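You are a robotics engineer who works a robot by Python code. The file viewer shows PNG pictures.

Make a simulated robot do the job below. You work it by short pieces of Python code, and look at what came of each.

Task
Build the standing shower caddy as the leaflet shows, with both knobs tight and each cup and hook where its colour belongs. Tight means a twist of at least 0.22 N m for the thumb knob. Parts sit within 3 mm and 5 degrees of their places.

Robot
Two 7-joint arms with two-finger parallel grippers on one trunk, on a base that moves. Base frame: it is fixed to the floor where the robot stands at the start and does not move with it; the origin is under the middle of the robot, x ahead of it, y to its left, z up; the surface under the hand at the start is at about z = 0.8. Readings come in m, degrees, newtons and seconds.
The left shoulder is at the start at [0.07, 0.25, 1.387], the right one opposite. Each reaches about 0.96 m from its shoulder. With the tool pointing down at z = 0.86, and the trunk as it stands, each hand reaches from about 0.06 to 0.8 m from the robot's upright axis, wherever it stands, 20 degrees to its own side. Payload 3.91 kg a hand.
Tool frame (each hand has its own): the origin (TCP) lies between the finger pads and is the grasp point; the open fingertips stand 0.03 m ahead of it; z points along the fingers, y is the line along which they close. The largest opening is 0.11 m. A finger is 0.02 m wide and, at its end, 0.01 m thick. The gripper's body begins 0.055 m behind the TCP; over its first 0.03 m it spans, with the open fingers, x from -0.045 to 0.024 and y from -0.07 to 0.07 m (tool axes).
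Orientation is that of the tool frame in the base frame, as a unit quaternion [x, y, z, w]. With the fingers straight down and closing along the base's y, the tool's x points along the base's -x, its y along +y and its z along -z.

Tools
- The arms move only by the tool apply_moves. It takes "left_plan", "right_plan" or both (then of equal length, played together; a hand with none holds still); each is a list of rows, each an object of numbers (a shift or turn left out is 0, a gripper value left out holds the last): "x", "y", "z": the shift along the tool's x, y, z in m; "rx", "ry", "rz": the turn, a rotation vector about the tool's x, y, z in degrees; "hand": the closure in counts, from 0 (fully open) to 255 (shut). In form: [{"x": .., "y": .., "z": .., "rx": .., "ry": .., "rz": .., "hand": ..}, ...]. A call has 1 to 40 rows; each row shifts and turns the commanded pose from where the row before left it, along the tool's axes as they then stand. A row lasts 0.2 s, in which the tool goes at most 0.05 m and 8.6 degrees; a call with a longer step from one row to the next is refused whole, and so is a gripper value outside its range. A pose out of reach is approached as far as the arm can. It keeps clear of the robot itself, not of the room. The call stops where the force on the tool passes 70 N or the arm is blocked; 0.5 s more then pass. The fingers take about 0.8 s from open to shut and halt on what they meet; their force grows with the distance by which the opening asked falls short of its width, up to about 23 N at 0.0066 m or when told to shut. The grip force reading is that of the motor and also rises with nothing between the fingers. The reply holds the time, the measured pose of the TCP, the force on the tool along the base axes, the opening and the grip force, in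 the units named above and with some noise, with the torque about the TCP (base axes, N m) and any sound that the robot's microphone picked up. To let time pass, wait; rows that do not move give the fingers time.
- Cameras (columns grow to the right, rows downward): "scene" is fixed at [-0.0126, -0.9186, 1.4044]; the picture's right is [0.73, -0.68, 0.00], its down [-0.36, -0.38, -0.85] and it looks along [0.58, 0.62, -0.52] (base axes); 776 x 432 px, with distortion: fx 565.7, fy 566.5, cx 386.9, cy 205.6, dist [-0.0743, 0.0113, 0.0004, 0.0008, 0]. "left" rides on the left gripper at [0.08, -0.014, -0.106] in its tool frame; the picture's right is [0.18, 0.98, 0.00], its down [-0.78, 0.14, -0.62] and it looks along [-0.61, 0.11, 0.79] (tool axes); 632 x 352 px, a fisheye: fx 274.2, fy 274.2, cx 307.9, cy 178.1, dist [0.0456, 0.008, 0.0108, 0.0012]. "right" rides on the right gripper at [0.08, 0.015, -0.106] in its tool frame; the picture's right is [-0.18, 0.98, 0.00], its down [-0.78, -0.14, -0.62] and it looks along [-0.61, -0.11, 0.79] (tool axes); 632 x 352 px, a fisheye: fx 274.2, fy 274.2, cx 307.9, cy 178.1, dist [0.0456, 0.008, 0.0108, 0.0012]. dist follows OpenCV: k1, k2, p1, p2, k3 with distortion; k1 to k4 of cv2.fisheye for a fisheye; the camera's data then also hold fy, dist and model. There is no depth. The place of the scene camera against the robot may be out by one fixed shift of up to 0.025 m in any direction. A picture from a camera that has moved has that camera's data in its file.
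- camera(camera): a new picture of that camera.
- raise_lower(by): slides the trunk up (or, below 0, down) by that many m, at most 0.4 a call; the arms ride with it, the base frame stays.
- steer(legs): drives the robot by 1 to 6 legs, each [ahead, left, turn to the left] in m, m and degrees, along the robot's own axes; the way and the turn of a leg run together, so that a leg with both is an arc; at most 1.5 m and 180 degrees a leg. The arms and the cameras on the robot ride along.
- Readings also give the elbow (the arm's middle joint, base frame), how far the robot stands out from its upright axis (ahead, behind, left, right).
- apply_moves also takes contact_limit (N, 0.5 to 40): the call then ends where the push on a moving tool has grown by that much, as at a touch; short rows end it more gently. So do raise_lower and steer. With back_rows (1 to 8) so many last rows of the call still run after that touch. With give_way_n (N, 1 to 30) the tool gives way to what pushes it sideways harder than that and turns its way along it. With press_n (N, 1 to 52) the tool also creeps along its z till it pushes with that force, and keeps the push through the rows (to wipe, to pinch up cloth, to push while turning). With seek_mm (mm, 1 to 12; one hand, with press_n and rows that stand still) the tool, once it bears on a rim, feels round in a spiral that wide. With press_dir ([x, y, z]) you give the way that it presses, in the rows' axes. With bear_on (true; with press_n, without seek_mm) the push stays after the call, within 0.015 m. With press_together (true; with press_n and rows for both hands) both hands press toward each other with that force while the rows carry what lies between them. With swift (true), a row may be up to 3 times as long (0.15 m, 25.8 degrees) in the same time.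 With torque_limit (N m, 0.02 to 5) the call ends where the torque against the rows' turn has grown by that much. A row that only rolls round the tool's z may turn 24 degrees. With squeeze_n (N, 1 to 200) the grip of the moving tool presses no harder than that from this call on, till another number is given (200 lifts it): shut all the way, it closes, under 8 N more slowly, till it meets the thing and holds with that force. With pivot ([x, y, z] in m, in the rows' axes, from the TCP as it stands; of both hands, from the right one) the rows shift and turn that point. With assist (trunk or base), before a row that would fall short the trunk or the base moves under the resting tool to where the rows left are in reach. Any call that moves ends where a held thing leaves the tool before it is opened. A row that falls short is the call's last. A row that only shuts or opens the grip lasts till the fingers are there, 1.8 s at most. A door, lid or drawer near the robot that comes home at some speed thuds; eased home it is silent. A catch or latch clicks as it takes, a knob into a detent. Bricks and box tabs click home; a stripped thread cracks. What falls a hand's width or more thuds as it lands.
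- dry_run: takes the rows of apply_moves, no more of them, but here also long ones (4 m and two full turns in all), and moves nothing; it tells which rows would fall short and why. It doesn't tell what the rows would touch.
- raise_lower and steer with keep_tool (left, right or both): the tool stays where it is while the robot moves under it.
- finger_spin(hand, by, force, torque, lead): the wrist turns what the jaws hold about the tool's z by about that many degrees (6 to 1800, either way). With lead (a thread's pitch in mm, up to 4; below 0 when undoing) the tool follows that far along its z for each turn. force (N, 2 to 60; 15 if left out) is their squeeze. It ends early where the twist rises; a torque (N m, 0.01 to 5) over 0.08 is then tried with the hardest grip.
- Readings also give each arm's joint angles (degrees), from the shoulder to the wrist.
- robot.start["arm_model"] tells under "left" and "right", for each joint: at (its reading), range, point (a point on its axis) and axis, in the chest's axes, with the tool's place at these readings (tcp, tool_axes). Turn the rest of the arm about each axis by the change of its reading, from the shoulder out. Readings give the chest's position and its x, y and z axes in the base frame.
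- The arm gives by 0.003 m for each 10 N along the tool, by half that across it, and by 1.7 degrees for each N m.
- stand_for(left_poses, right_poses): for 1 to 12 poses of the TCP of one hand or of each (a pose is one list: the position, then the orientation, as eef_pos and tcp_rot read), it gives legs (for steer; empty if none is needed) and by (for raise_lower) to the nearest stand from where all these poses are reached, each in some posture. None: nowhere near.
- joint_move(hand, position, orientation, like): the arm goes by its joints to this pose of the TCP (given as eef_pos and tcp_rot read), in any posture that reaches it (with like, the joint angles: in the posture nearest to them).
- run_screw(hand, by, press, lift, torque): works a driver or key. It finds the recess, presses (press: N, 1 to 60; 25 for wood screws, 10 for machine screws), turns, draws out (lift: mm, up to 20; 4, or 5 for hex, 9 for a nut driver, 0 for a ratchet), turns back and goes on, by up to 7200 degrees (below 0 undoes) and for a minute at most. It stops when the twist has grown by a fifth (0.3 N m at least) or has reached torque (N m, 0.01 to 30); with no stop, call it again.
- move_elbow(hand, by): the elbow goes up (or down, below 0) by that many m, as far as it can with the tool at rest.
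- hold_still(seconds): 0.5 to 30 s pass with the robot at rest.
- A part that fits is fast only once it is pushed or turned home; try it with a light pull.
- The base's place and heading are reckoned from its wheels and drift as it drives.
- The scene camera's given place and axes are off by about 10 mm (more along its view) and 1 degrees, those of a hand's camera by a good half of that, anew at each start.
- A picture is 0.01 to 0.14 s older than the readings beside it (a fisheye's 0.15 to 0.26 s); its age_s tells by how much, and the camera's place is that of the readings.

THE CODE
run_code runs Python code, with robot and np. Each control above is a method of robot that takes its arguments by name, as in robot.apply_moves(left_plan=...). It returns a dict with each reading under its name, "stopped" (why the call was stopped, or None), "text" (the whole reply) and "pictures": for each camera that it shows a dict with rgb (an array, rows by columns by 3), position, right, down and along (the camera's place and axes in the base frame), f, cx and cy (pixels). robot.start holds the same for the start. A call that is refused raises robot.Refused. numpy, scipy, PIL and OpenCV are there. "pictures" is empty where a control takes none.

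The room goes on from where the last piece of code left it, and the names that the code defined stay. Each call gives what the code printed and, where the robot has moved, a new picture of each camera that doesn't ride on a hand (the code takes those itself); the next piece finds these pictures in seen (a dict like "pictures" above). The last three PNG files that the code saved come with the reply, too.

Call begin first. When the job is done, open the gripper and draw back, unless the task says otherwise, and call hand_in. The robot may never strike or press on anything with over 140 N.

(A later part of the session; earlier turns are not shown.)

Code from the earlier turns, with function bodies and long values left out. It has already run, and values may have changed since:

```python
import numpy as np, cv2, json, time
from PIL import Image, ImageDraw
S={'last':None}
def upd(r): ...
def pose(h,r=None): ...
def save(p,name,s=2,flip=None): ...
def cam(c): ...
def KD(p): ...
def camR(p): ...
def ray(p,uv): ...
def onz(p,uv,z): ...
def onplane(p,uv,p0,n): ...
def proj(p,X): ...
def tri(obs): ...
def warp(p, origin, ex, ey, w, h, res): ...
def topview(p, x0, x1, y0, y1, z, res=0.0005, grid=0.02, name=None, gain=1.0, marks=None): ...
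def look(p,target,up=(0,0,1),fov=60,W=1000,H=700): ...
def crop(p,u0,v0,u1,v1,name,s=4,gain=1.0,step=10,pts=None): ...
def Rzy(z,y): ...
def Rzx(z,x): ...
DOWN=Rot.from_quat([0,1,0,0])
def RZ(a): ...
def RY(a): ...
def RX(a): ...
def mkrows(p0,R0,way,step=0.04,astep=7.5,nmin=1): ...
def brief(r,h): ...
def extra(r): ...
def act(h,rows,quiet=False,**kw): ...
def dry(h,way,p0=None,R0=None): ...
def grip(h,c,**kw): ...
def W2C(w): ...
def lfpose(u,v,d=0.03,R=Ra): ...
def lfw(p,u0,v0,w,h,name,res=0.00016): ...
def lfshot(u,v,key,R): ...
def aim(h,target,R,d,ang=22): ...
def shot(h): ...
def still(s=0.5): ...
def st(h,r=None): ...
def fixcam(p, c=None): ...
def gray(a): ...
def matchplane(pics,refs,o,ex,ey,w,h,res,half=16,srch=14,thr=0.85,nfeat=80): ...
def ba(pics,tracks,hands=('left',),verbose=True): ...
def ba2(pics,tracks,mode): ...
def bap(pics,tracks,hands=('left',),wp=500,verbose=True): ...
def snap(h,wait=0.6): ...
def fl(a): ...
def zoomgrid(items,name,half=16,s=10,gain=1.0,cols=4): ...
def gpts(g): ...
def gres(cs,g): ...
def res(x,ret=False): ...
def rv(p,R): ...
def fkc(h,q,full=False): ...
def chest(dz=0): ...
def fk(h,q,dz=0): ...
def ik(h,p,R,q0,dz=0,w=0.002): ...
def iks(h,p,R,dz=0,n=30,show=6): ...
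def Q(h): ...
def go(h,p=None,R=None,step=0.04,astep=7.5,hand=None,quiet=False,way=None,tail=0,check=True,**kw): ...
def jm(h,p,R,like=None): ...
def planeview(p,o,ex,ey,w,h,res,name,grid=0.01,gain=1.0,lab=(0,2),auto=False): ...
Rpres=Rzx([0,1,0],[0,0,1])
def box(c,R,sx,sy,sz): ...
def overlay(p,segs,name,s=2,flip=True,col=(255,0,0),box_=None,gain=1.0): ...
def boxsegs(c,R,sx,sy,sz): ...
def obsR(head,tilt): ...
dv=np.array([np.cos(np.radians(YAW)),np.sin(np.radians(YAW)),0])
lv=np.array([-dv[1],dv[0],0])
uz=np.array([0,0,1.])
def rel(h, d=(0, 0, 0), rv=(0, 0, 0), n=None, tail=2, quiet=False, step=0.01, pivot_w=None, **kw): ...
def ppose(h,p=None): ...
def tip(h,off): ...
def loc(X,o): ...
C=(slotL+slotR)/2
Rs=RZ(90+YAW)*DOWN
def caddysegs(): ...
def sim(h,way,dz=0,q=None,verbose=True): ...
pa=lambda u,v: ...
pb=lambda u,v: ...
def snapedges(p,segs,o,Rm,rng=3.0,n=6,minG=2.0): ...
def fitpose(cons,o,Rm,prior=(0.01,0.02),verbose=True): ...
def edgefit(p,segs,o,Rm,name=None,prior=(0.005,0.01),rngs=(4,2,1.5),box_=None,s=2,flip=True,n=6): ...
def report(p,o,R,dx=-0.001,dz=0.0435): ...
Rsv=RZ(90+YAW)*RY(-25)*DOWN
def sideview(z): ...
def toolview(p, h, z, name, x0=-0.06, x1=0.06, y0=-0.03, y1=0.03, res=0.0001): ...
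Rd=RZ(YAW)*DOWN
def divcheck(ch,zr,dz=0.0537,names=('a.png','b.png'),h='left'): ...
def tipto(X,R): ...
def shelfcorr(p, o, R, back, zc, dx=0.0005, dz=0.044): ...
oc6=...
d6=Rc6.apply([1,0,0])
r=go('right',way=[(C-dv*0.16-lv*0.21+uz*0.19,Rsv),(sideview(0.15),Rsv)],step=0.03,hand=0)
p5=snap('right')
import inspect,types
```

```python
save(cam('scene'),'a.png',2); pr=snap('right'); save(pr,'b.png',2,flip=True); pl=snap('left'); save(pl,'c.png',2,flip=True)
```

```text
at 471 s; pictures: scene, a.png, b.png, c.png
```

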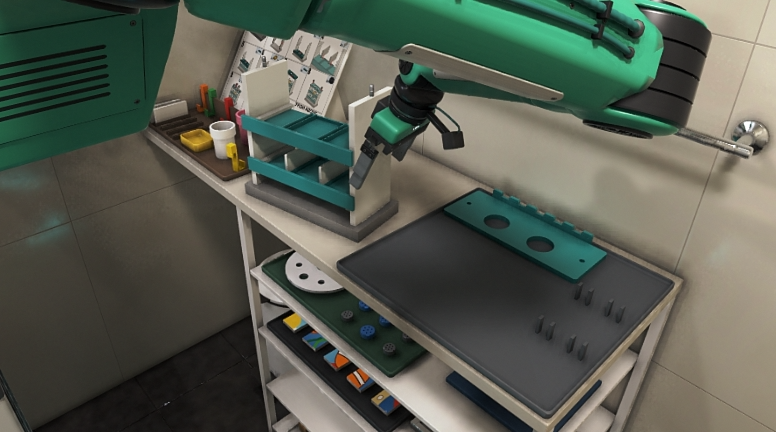

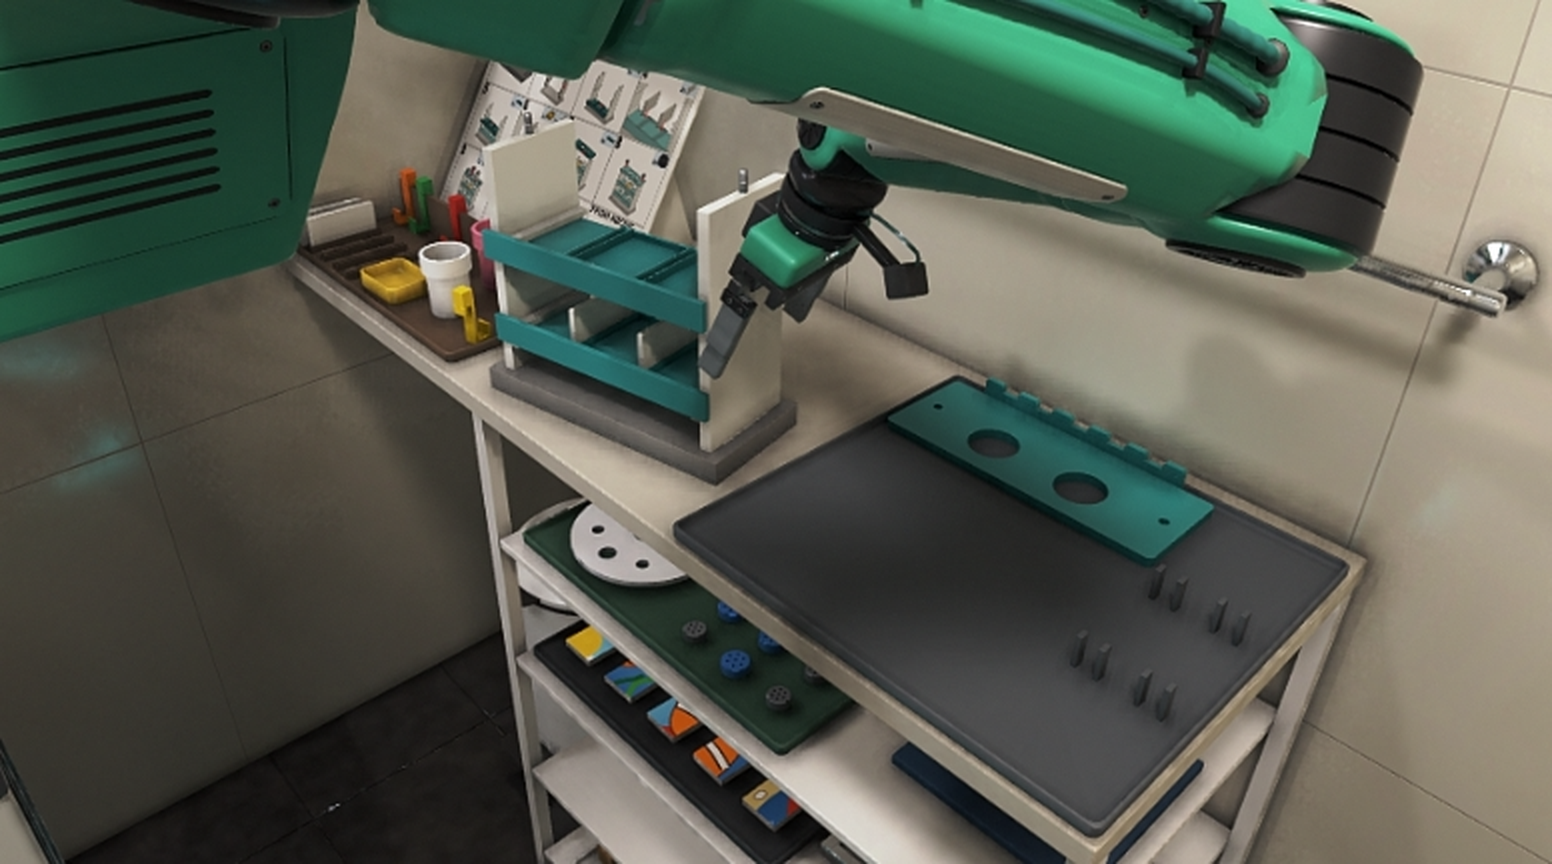

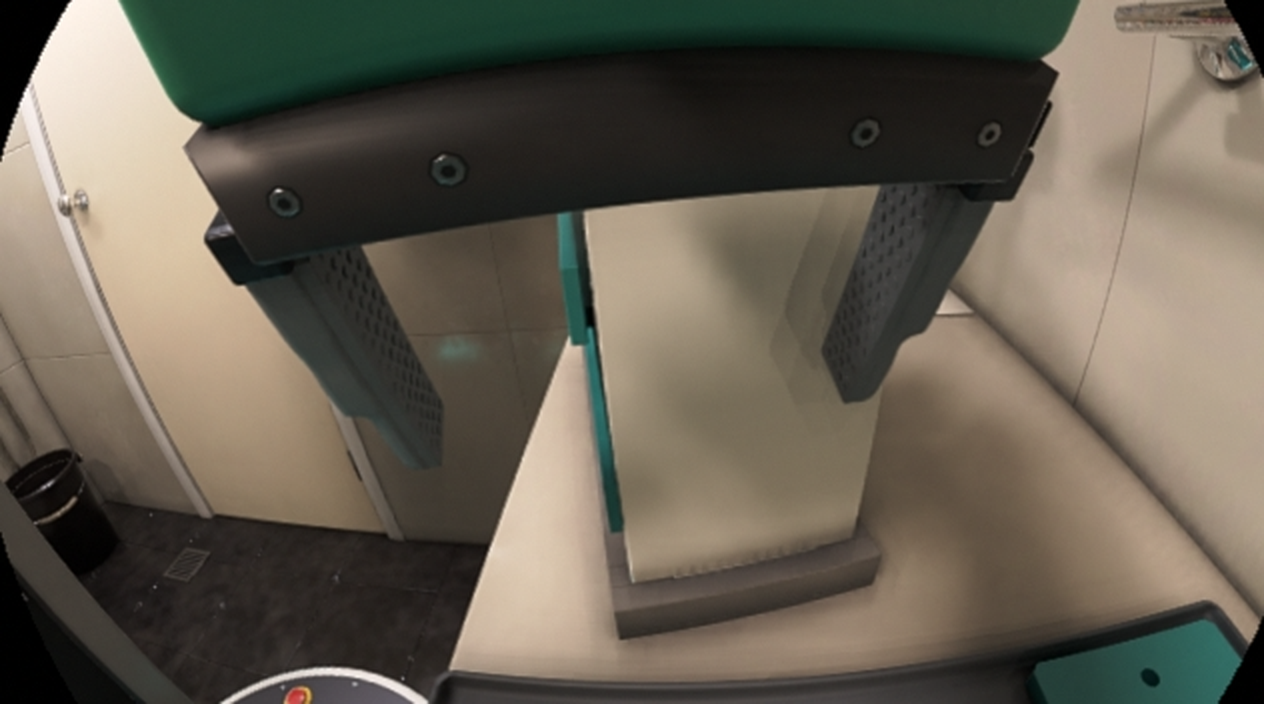

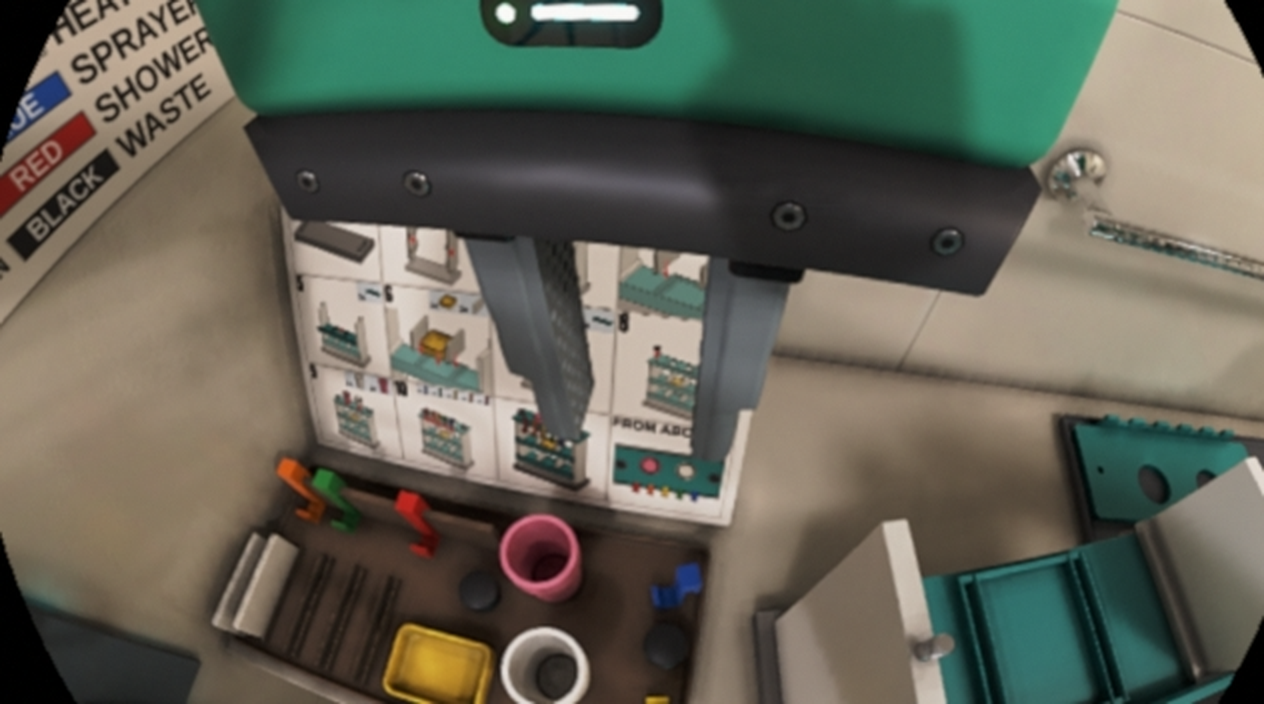

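```python
p0,R0=pose('right')
P1=p0-lv*0.05+uz*0.05
P2=C-dv*0.13-lv*0.20+uz*0.26
P3=C-dv*0.11+uz*0.26
P4=C-dv*0.095+uz*0.168
sim('right',[(P1,R0),(P2,Rs),(P3,Rs),(P4,Rs)])
go('right',way=[(P1,R0),(P2,Rs)],hand=255)
go('right',way=[(P3,Rs)]); st('right')
go('right',P4,Rs,contact_limit=5)
pr=snap('right'); save(pr,'a.png',2,flip=True); print(loc(ppose('right',pr)[0],C))
```

```text
q [ 73.  29. -96.  96.  89. -57. -39.] err 0.0 elbow [ 0.431 -0.782  1.283]
  q [  85.   20. -103.  112.   80.  -78.   -9.] err 0.0 elbow [ 0.47  -0.721  1.352]
  q [  82.   -9. -100.   88.   82.  -81.   -4.] err 0.0 elbow [ 0.478 -0.524  1.334]
  q [  75.  -10. -106.   80.   77.  -75.   -9.] err 0.0 elbow [ 0.465 -0.512  1.285]
  max elbow y -0.512
right t 472.2 p [ 0.47   -0.3603  1.0856] z [ 0.003  0.003 -1.   ] y [-0.977 -0.212 -0.003] F [-0.7, -0.3, 0.5] T [0.03, -0.02, 0.0] w 0.0003 gf 16.9 STOP: None
   >> right joints allow a turn about the tool's z of: [190.0, -160.0] | stops so far: 1
right t 474.0 p [ 0.4485 -0.1616  1.0847] z [ 0.    -0.003 -1.   ] y [-0.977 -0.212  0.   ] F [0.5, -0.1, -0.2] T [0.02, 0.03, 0.05] w 0.0003 gf 17.3 STOP: None
   >> right joints allow a turn about the tool's z of: [180.0, -160.0] | stops so far: 1
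  elbow [0.4781, -0.5245, 1.3386] out [0.603, 0.29, 0.699, 0.315] q [83.1, -8.1, -100.4, 89.5, 82.9, -80.7, -3.5]
right t 478.2 p [ 0.4588 -0.1546  0.9896] z [-0.003 -0.003 -1.   ] y [-0.977 -0.214  0.003] F [0.8, -0.6, 0.0] T [-0.02, -0.02, -0.01] w 0.0003 gf 17.3 STOP: None
   >> right joints allow a turn about the tool's z of: [200.0, -160.0] | stops so far: 1
[-97.7003   3.5918 164.723 ]
at 479 s; pictures: scene, a.png
```

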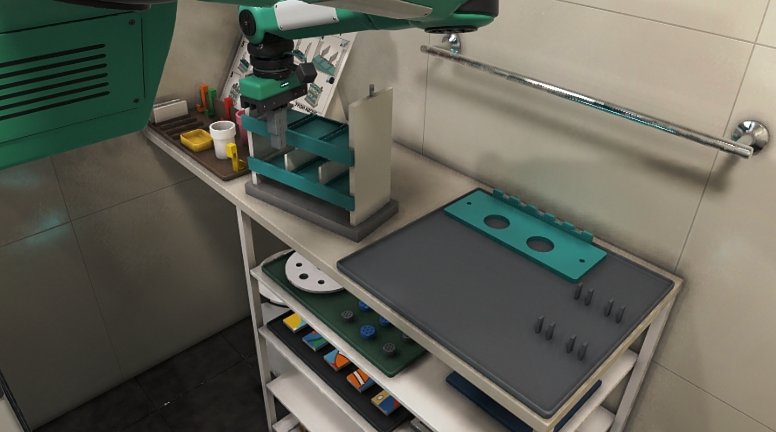

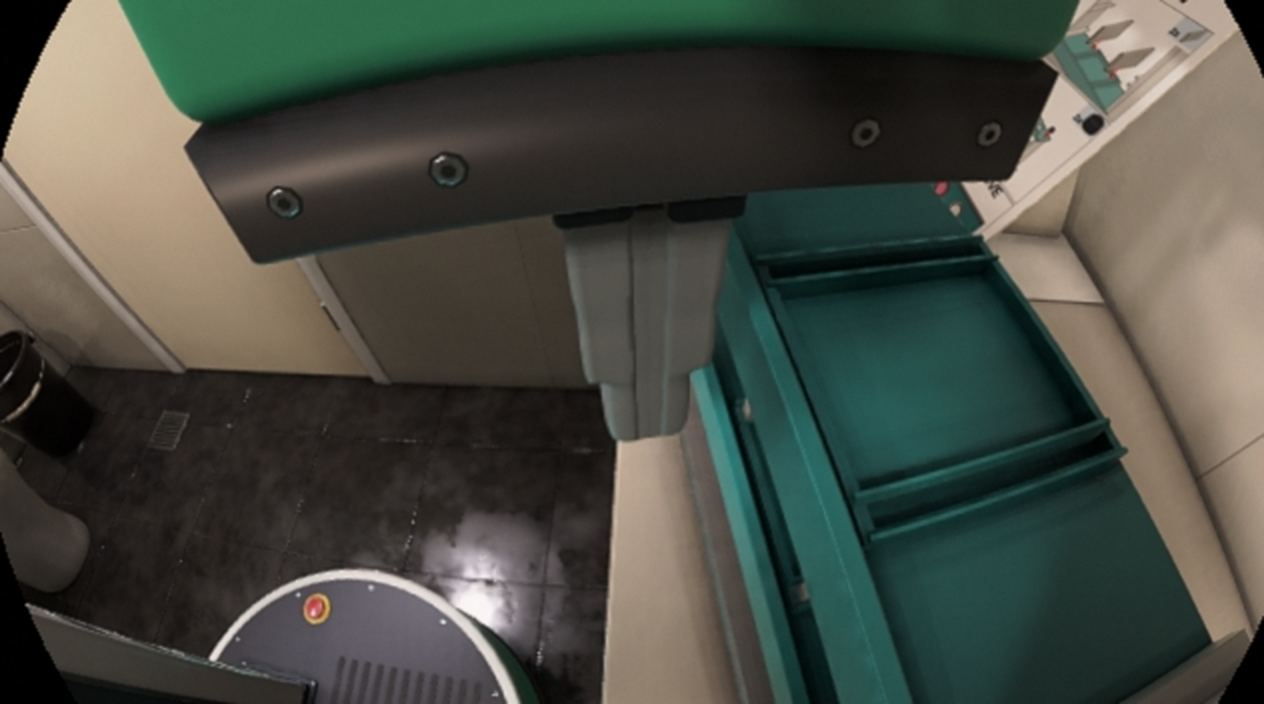

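```python
sc0=cam('scene')
r=still(1.0); F0=np.array(r['right_mean force']); print(F0)
rel('right',dv*0.014-lv*0.003,contact_limit=2,step=0.003)
for i in range(14):
    r=rel('right',dv*0.001,tail=4,quiet=True)
    F=np.array(r['right_mean force'])-F0
    print(i,loc(ppose('right')[0],C).round(1),'Fdv',round(F@dv,2),F.round(1), [l for l in r['text'].split('\n') if 'sound' in l or 'click' in l])
    if F@dv<-3.5: break
pr=snap('right'); save(pr,'a.png',2,flip=True)
sc1=cam('scene')
im=np.hstack([sc0['rgb'][50:260,220:420],sc1['rgb'][50:260,220:420]]); save(im,'b.png',4)
```

```text
[ 0.24 -0.18  0.05]
right t 482.2 p [ 0.4746 -0.1557  0.9907] z [-0.005 -0.006 -1.   ] y [-0.977 -0.214  0.006] F [-0.1, -0.3, -0.2] T [-0.01, -0.02, -0.01] w 0.0003 gf 17.3 STOP: None
   >> right joints allow a turn about the tool's z of: [200.0, -160.0] | stops so far: 1
0 [-83.4   0.5 165.7] Fdv -0.46 [-0.4 -0.2 -0.2] []
1 [-80.6   0.3 166. ] Fdv -0.23 [-0.3  0.2  0.1] []
2 [-77.8  -1.3 166.3] Fdv -0.11 [-0.2  0.5  0.1] []
3 [-78.4  -1.5 166.9] Fdv -0.24 [-0.3  0.3 -0.2] []
4 [-76.9  -1.2 167.1] Fdv -0.17 [-0.2  0.3 -0.2] []
5 [-76.4  -0.9 166.9] Fdv -0.21 [-0.2  0.  -0.4] []
6 [-75.   -0.6 166.2] Fdv -0.12 [-0.2  0.3  0.1] []
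7 [-74.6  -0.4 166.2] Fdv -0.11 [-0.2  0.4 -0. ] []
8 [-74.1  -1.2 166.6] Fdv -0.82 [-0.9  0.4 -0.1] []
9 [-73.7  -1.  166.1] Fdv -0.44 [-0.4 -0.1  0.2] []
10 [-72.3  -1.9 165.6] Fdv -0.94 [-1.   0.1  0.4] []
11 [-71.6  -1.4 165.1] Fdv -0.62 [-0.6  0.1  0.2] []
12 [-70.8  -0.8 165.6] Fdv -1.98 [-2.  -0.4 -0.2] []
13 [-69.6  -1.5 165.5] Fdv -4.5 [-4.3 -1.3  0.5] []
at 498 s; pictures: scene, a.png, b.png
```

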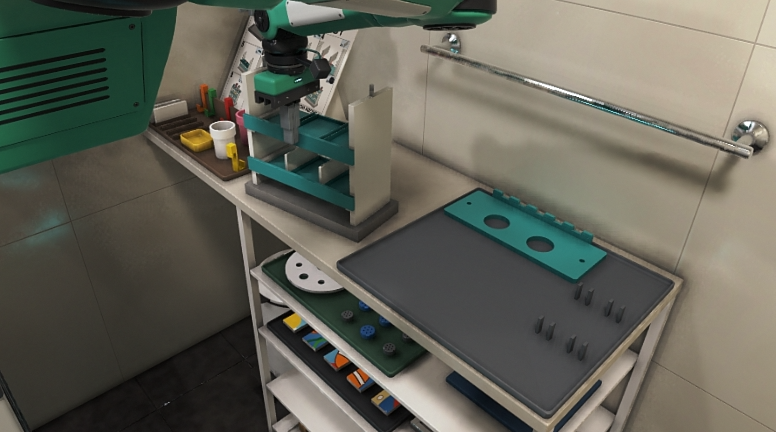

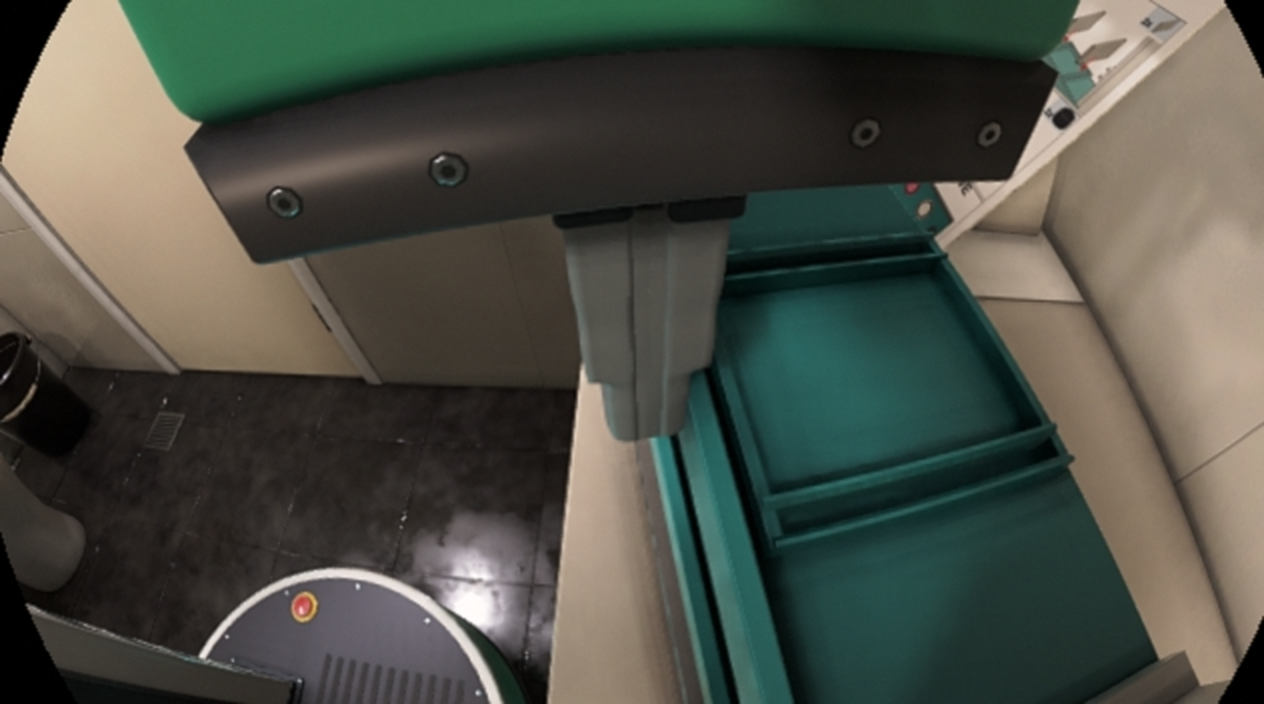

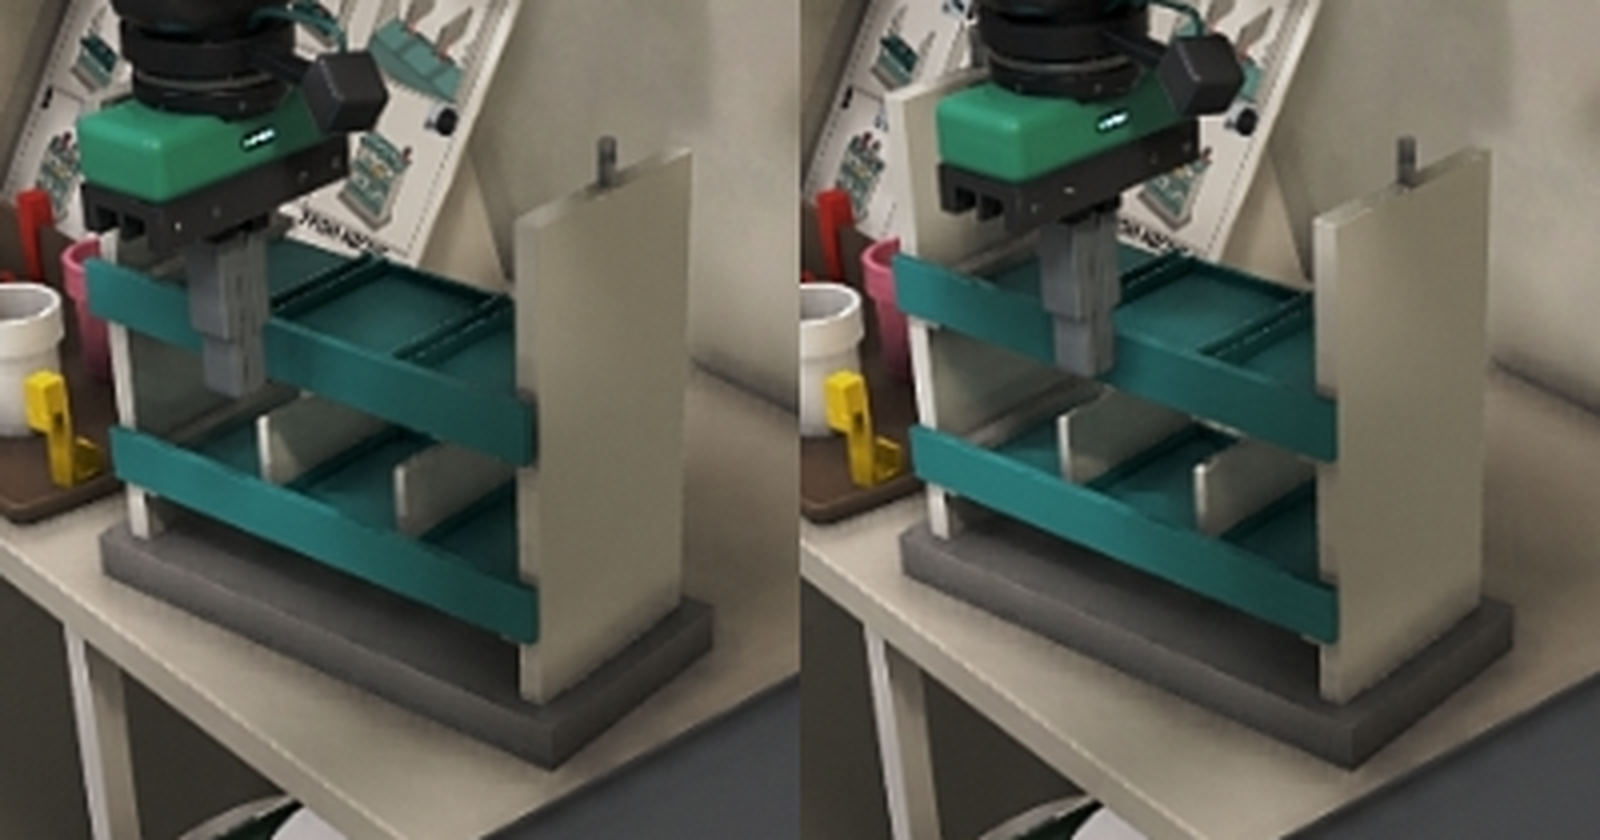

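```python
rel('right',-dv*0.025)
go('right',way=[(P3,Rs),(P2,Rs),(P1,R0),(p0,R0)],hand=0)
pr=snap('right'); save(pr,'a.png',2,flip=True)
planeview(pr,C-lv*0.1303-dv*0.10+uz*0.18,dv,-uz,0.09,0.2,0.0002,'b.png',lab=None,auto=True)
```

```text
right t 499.2 p [ 0.4627 -0.1581  0.9913] z [ 0.    -0.003 -1.   ] y [-0.977 -0.211  0.   ] F [-1.6, 0.6, 0.0] T [0.02, 0.01, 0.01] w 0.0003 gf 17.5 STOP: None
   >> right joints allow a turn about the tool's z of: [200.0, -160.0] | stops so far: 1
right t 502.7 p [ 0.5543 -0.322   0.9756] z [-0.095  0.412 -0.906] y [-0.974 -0.227 -0.001] F [-0.5, -0.2, -0.5] T [0.0, 0.0, -0.07] w 0.1097 gf 0.2 STOP: None
   >> right joints allow a turn about the tool's z of: [210.0, -130.0] | stops so far: 1
!! short by 0.0061 0.6
   >> right joints allow a turn about the tool's z of: [210.0, -130.0] | stops so far: 1
at 503 s; pictures: scene, a.png, b.png
```

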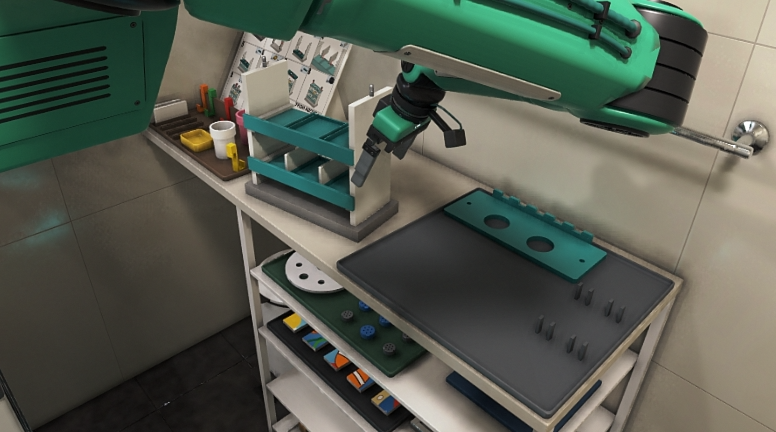

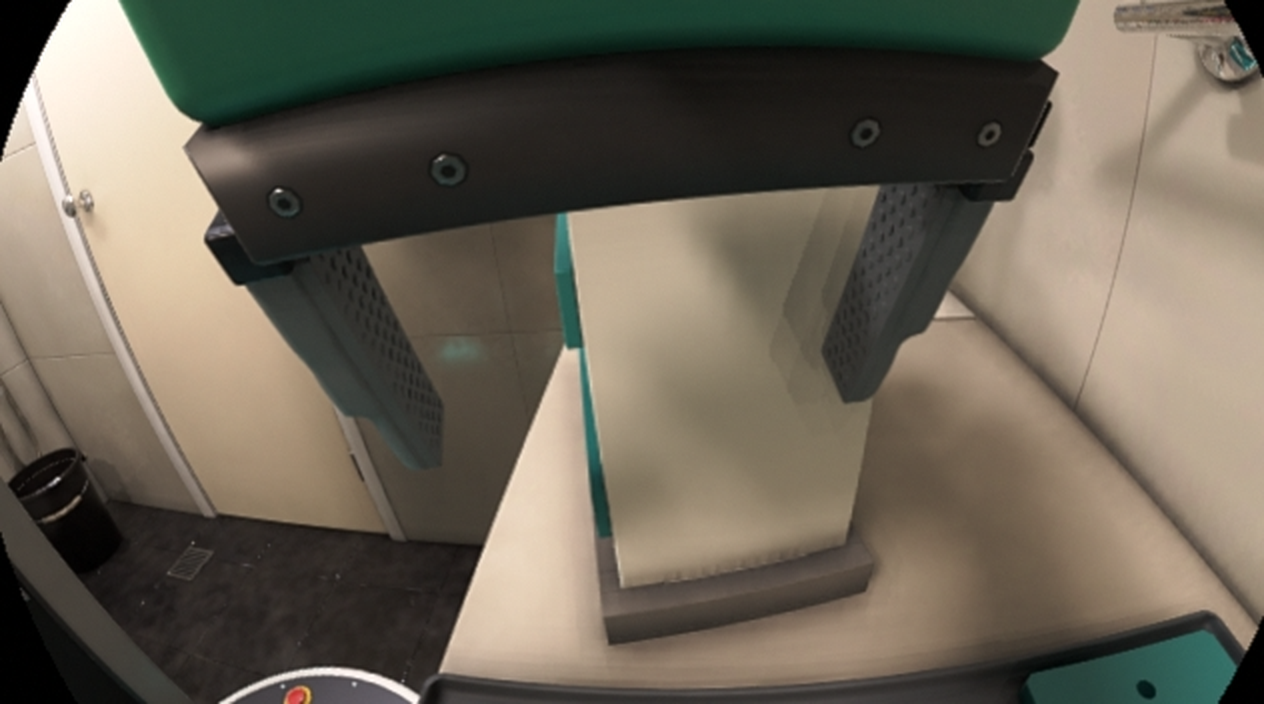

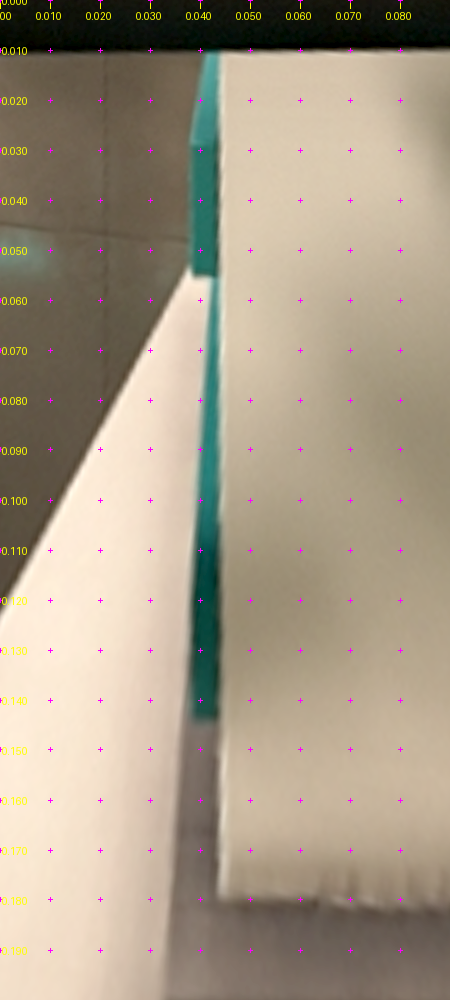

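```python
p0,R0=pose('right')
go('right',way=[(p0-lv*0.06+uz*0.04,R0),(np.array([0.50,-0.48,1.08]),RZ(90)*DOWN)]); st('right')
R90=RZ(90)*DOWN
way=[(np.array([0.52,0.22,1.12]),RZ(45)*DOWN),(np.array([0.488,0.251,1.0]),R90)]
sim('left',way+[(np.array([0.488,0.251,0.844]),R90)]); st('left')
```

```text
right t 505.0 p [ 0.4983 -0.4819  1.0794] z [ 0.003  0.003 -1.   ] y [-1.     0.    -0.003] F [0.4, 0.3, 0.1] T [0.02, 0.04, 0.02] w 0.1097 gf 0.1 STOP: None
   >> right joints allow a turn about the tool's z of: [180.0, -160.0] | stops so far: 1
  elbow [0.4154, -0.8333, 1.3602] out [0.603, 0.29, 0.698, 0.556] q [85.5, 38.1, -104.5, 117.0, 78.3, -76.1, -9.3]
  q [ 105.   81. -119.   96.   91.  -75.   60.] err 0.0 elbow [0.168 0.291 1.403]
  q [  93.   80. -125.   91.   90.  -58.  101.] err 0.0 elbow [0.176 0.289 1.386]
  q [  72.   65. -127.   73.  100.  -37.   96.] err 0.0 elbow [0.26  0.254 1.326]
  max elbow y 0.291
  elbow [0.2435, 0.2671, 1.429] out [0.603, 0.29, 0.698, 0.556] q [105.9, 69.6, -116.5, 101.4, 93.2, -77.6, 30.7]
at 505 s; pictures: scene
```

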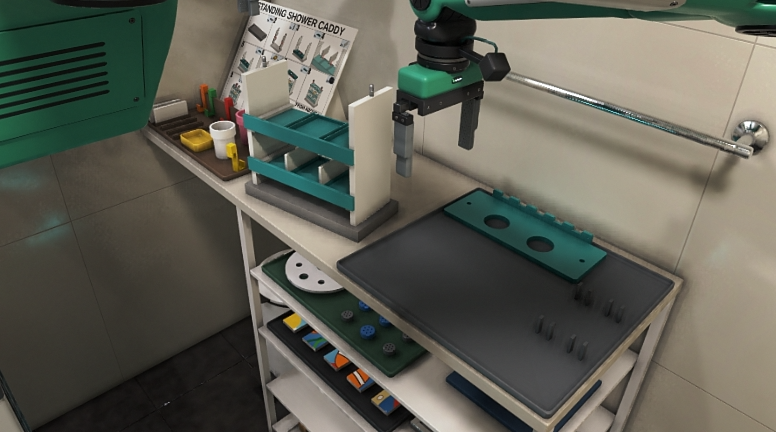

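```python
go('left',way=way,hand=W2C(0.085)); st('left')
d1=snap('left'); save(d1,'a.png',2,flip=True)
go('left',[0.488,0.251,0.92],R90); st('left')
d2=snap('left'); save(d2,'b.png',2,flip=True)
ims=[planeview(p,[0.55,0.32,0.822],[0,-1,0],[-1,0,0],0.14,0.12,0.0002,None,lab=(1,0),auto=True) for p in (d1,d2)]
Image.fromarray(np.hstack([np.array(i) for i in ims])).save('c.png')
```

```text
left t 507.9 p [0.4894 0.2518 0.9994] z [-0.001 -0.001 -1.   ] y [-1.    -0.003  0.001] F [0.0, -0.2, 0.4] T [0.0, 0.01, 0.0] w 0.0853 gf 0.1 STOP: None
   >> left joints allow a turn about the tool's z of: [270.0, -70.0] | stops so far: 1
  elbow [0.1738, 0.287, 1.3832] out [0.548, 0.29, 0.708, 0.555] q [88.5, 81.3, -119.2, 91.6, 88.9, -59.1, 100.8]
left t 509.9 p [0.4889 0.2482 0.9207] z [ 0.006  0.003 -1.   ] y [-1.     0.    -0.006] F [-0.3, -0.5, -1.1] T [0.02, 0.0, -0.02] w 0.0853 gf 0.0 STOP: None
   >> left joints allow a turn about the tool's z of: [270.0, -70.0] | stops so far: 1
  elbow [0.2094, 0.2792, 1.3591] out [0.548, 0.29, 0.7, 0.555] q [78.6, 74.8, -120.5, 84.9, 90.2, -47.9, 101.1]
at 511 s; pictures: scene, a.png, b.png, c.png
```

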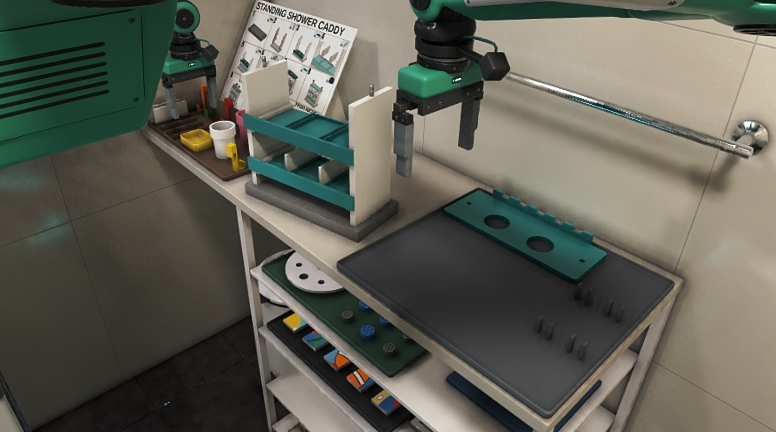

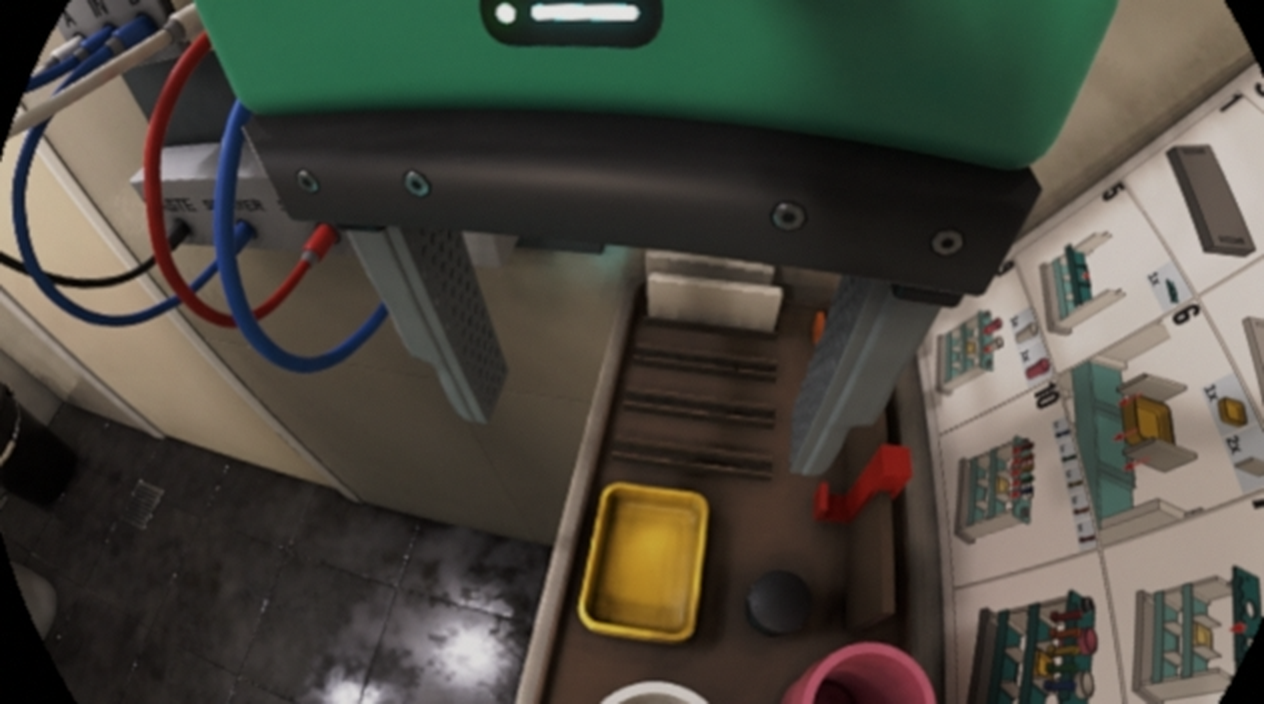

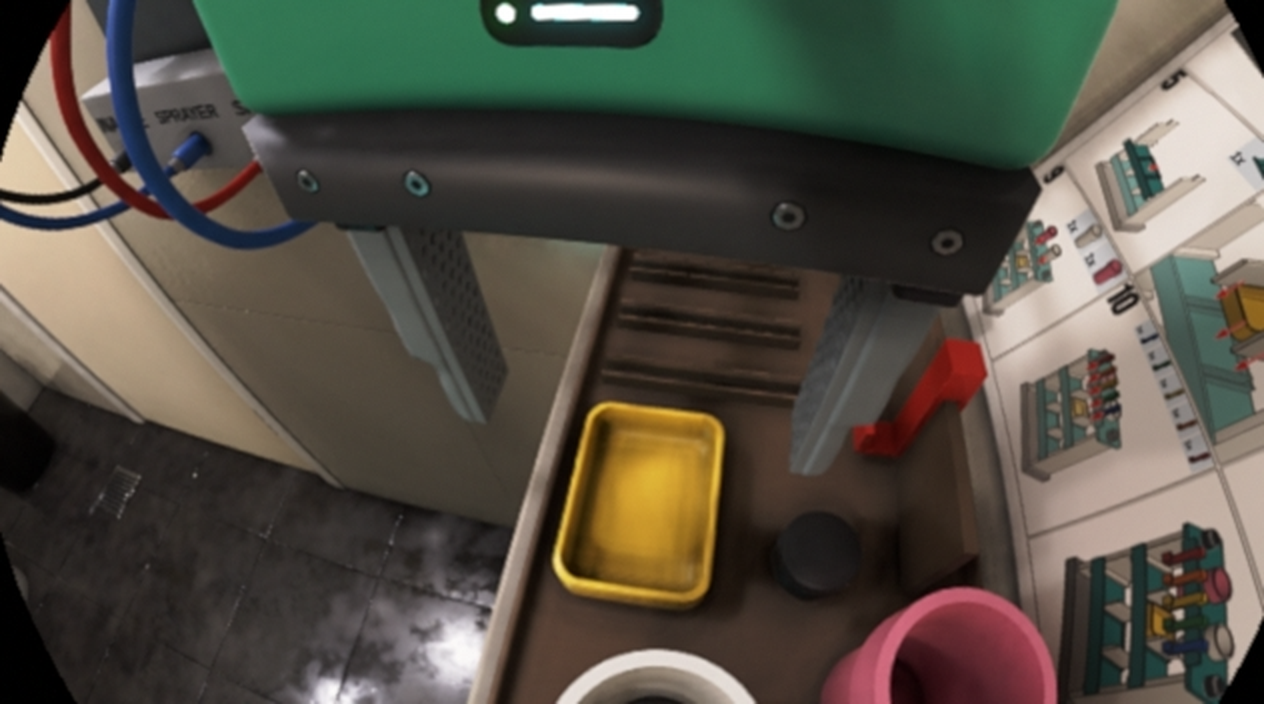

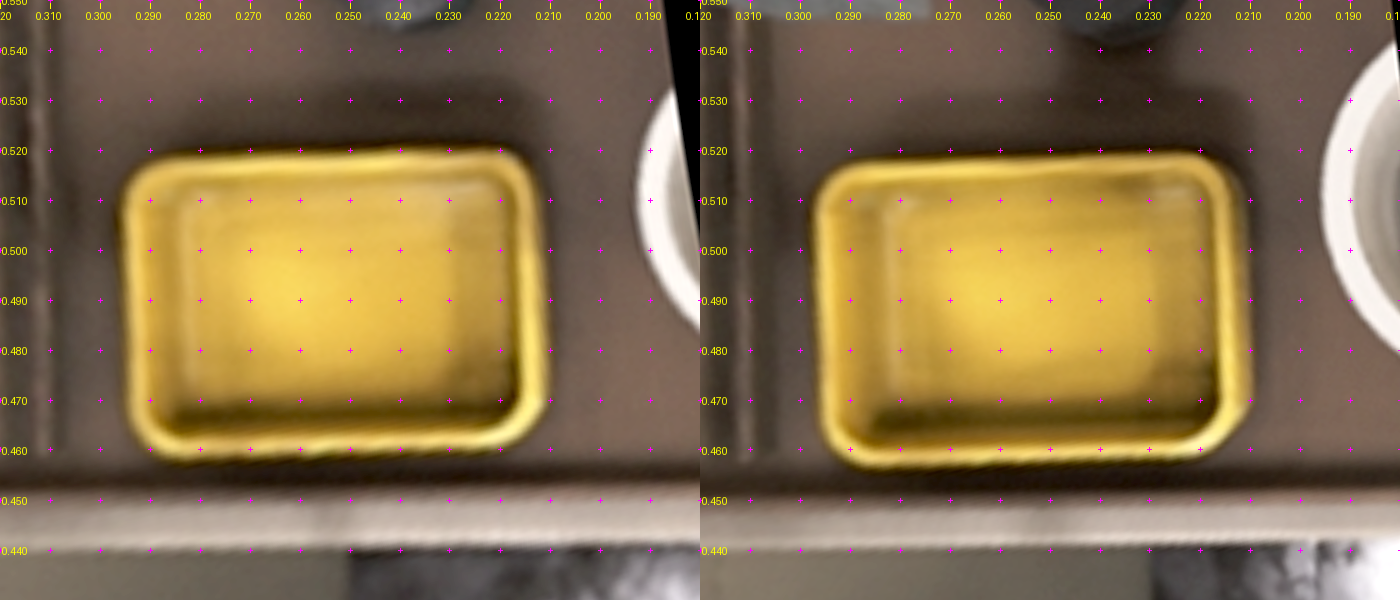

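```python
Rg=RZ(91.9)*DOWN
go('left',[0.4885,0.2525,0.875],Rg,hand=W2C(0.078))
go('left',[0.4885,0.2525,0.8445],Rg,contact_limit=4,tail=2)
p=snap('left'); save(p,'a.png',2,flip=True); print(ppose('left',p)[0])
toolview(p,'left',0.0205,'b.png',x0=-0.06,x1=0.06,y0=-0.05,y1=0.05,res=0.00015)
```

```text
left t 511.5 p [0.4882 0.2532 0.8745] z [-0.004  0.001 -1.   ] y [-0.999 -0.037  0.004] F [-0.4, 0.2, -1.4] T [0.01, -0.01, -0.01] w 0.0783 gf 0.1 STOP: None
   >> left joints allow a turn about the tool's z of: [270.0, -70.0] | stops so far: 1
left t 513.3 p [0.4894 0.2536 0.8468] z [-0.004 -0.001 -1.   ] y [-0.999 -0.037  0.004] F [0.8, -1.3, 0.2] T [0.02, -0.03, 0.0] w 0.0783 gf 0.1 STOP: None
   >> left joints allow a turn about the tool's z of: [270.0, -70.0] | stops so far: 1
[0.4875 0.2538 0.844 ]
at 514 s; pictures: scene, a.png, b.png
```

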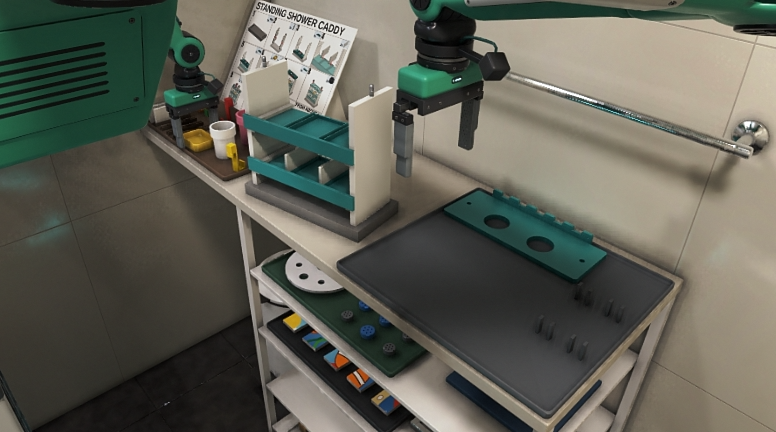

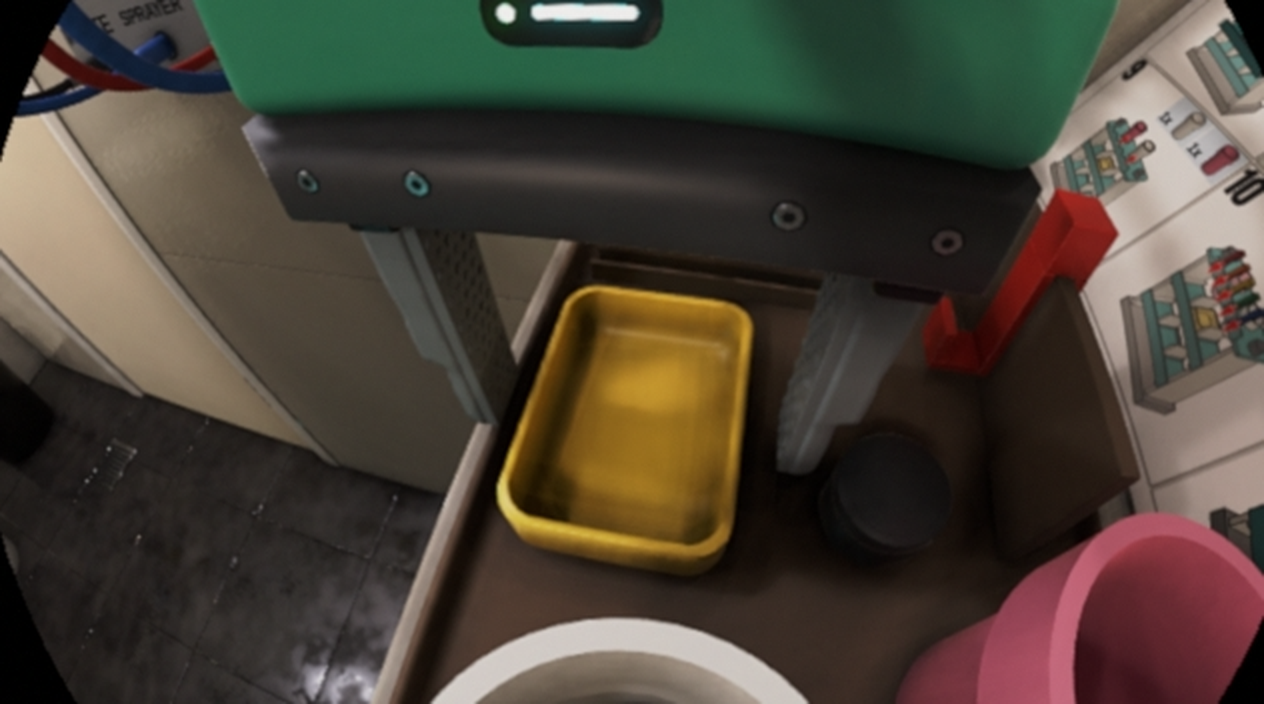

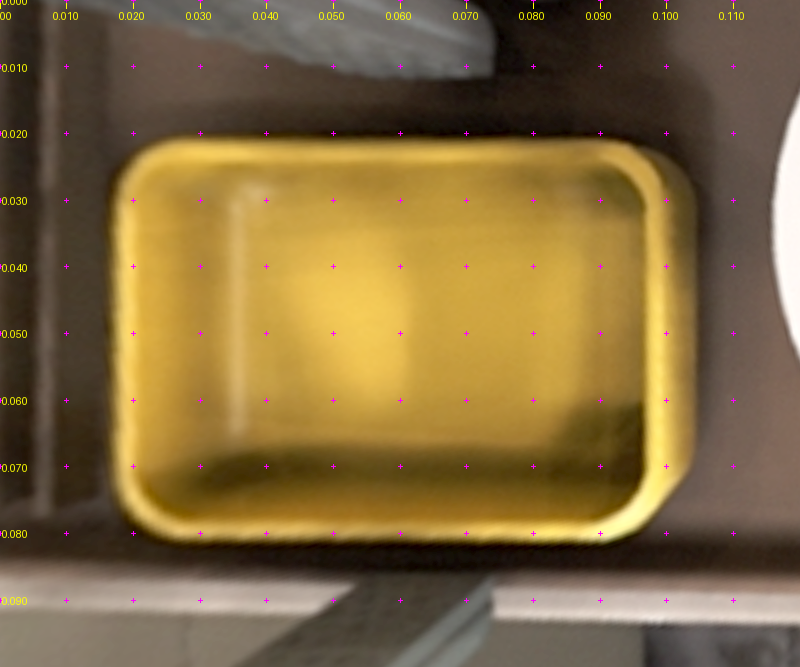

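```python
r=grip('left',255)
go('left',[0.4885,0.2525,0.92],Rg,tail=2)
p=snap('left'); toolview(p,'left',0.0205,'a.png',x0=-0.06,x1=0.06,y0=-0.05,y1=0.05,res=0.00015)
Cd=C+uz*0.132
way=[(np.array([0.50,0.22,1.14]),RZ(60)*DOWN),(np.array([0.54,0.05,1.16]),Rd),(np.r_[C[:2],1.16],Rd),(np.r_[C[:2],1.04],Rd),(np.r_[C[:2],0.997],Rd)]
sim('left',way)
```

```text
left t 514.9 p [0.4892 0.2532 0.8471] z [ 0.  0. -1.] y [-1.    -0.031  0.   ] F [-1.9, -1.4, 1.1] T [0.02, 0.01, 0.04] w 0.0571 gf 22.5 STOP: None
   >> left joints allow a turn about the tool's z of: [270.0, -70.0] | stops so far: 1
left t 516.7 p [0.4843 0.2525 0.9198] z [ 0.001  0.001 -1.   ] y [-1.    -0.031 -0.001] F [0.3, 0.8, -0.8] T [-0.02, 0.02, 0.02] w 0.0571 gf 22.7 STOP: None
   >> left joints allow a turn about the tool's z of: [270.0, -70.0] | stops so far: 1
  q [  95.   85. -105.  100.   89.  -80.   75.] err 0.0 elbow [0.143 0.296 1.392]
  q [  96.   70. -104.  110.   89.  -82.   52.] err 0.0 elbow [0.245 0.268 1.404]
  q [  94.   48. -102.  111.   89.  -81.   76.] err 0.0 elbow [0.373 0.182 1.41 ]
  q [  84.   45. -107.  106.   79.  -71.   76.] err 0.0 elbow [0.384 0.168 1.355]
  q [  80.   43. -109.  103.   76.  -67.   76.] err 0.0 elbow [0.388 0.16  1.335]
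  max elbow y 0.296
at 517 s; pictures: scene, a.png
```

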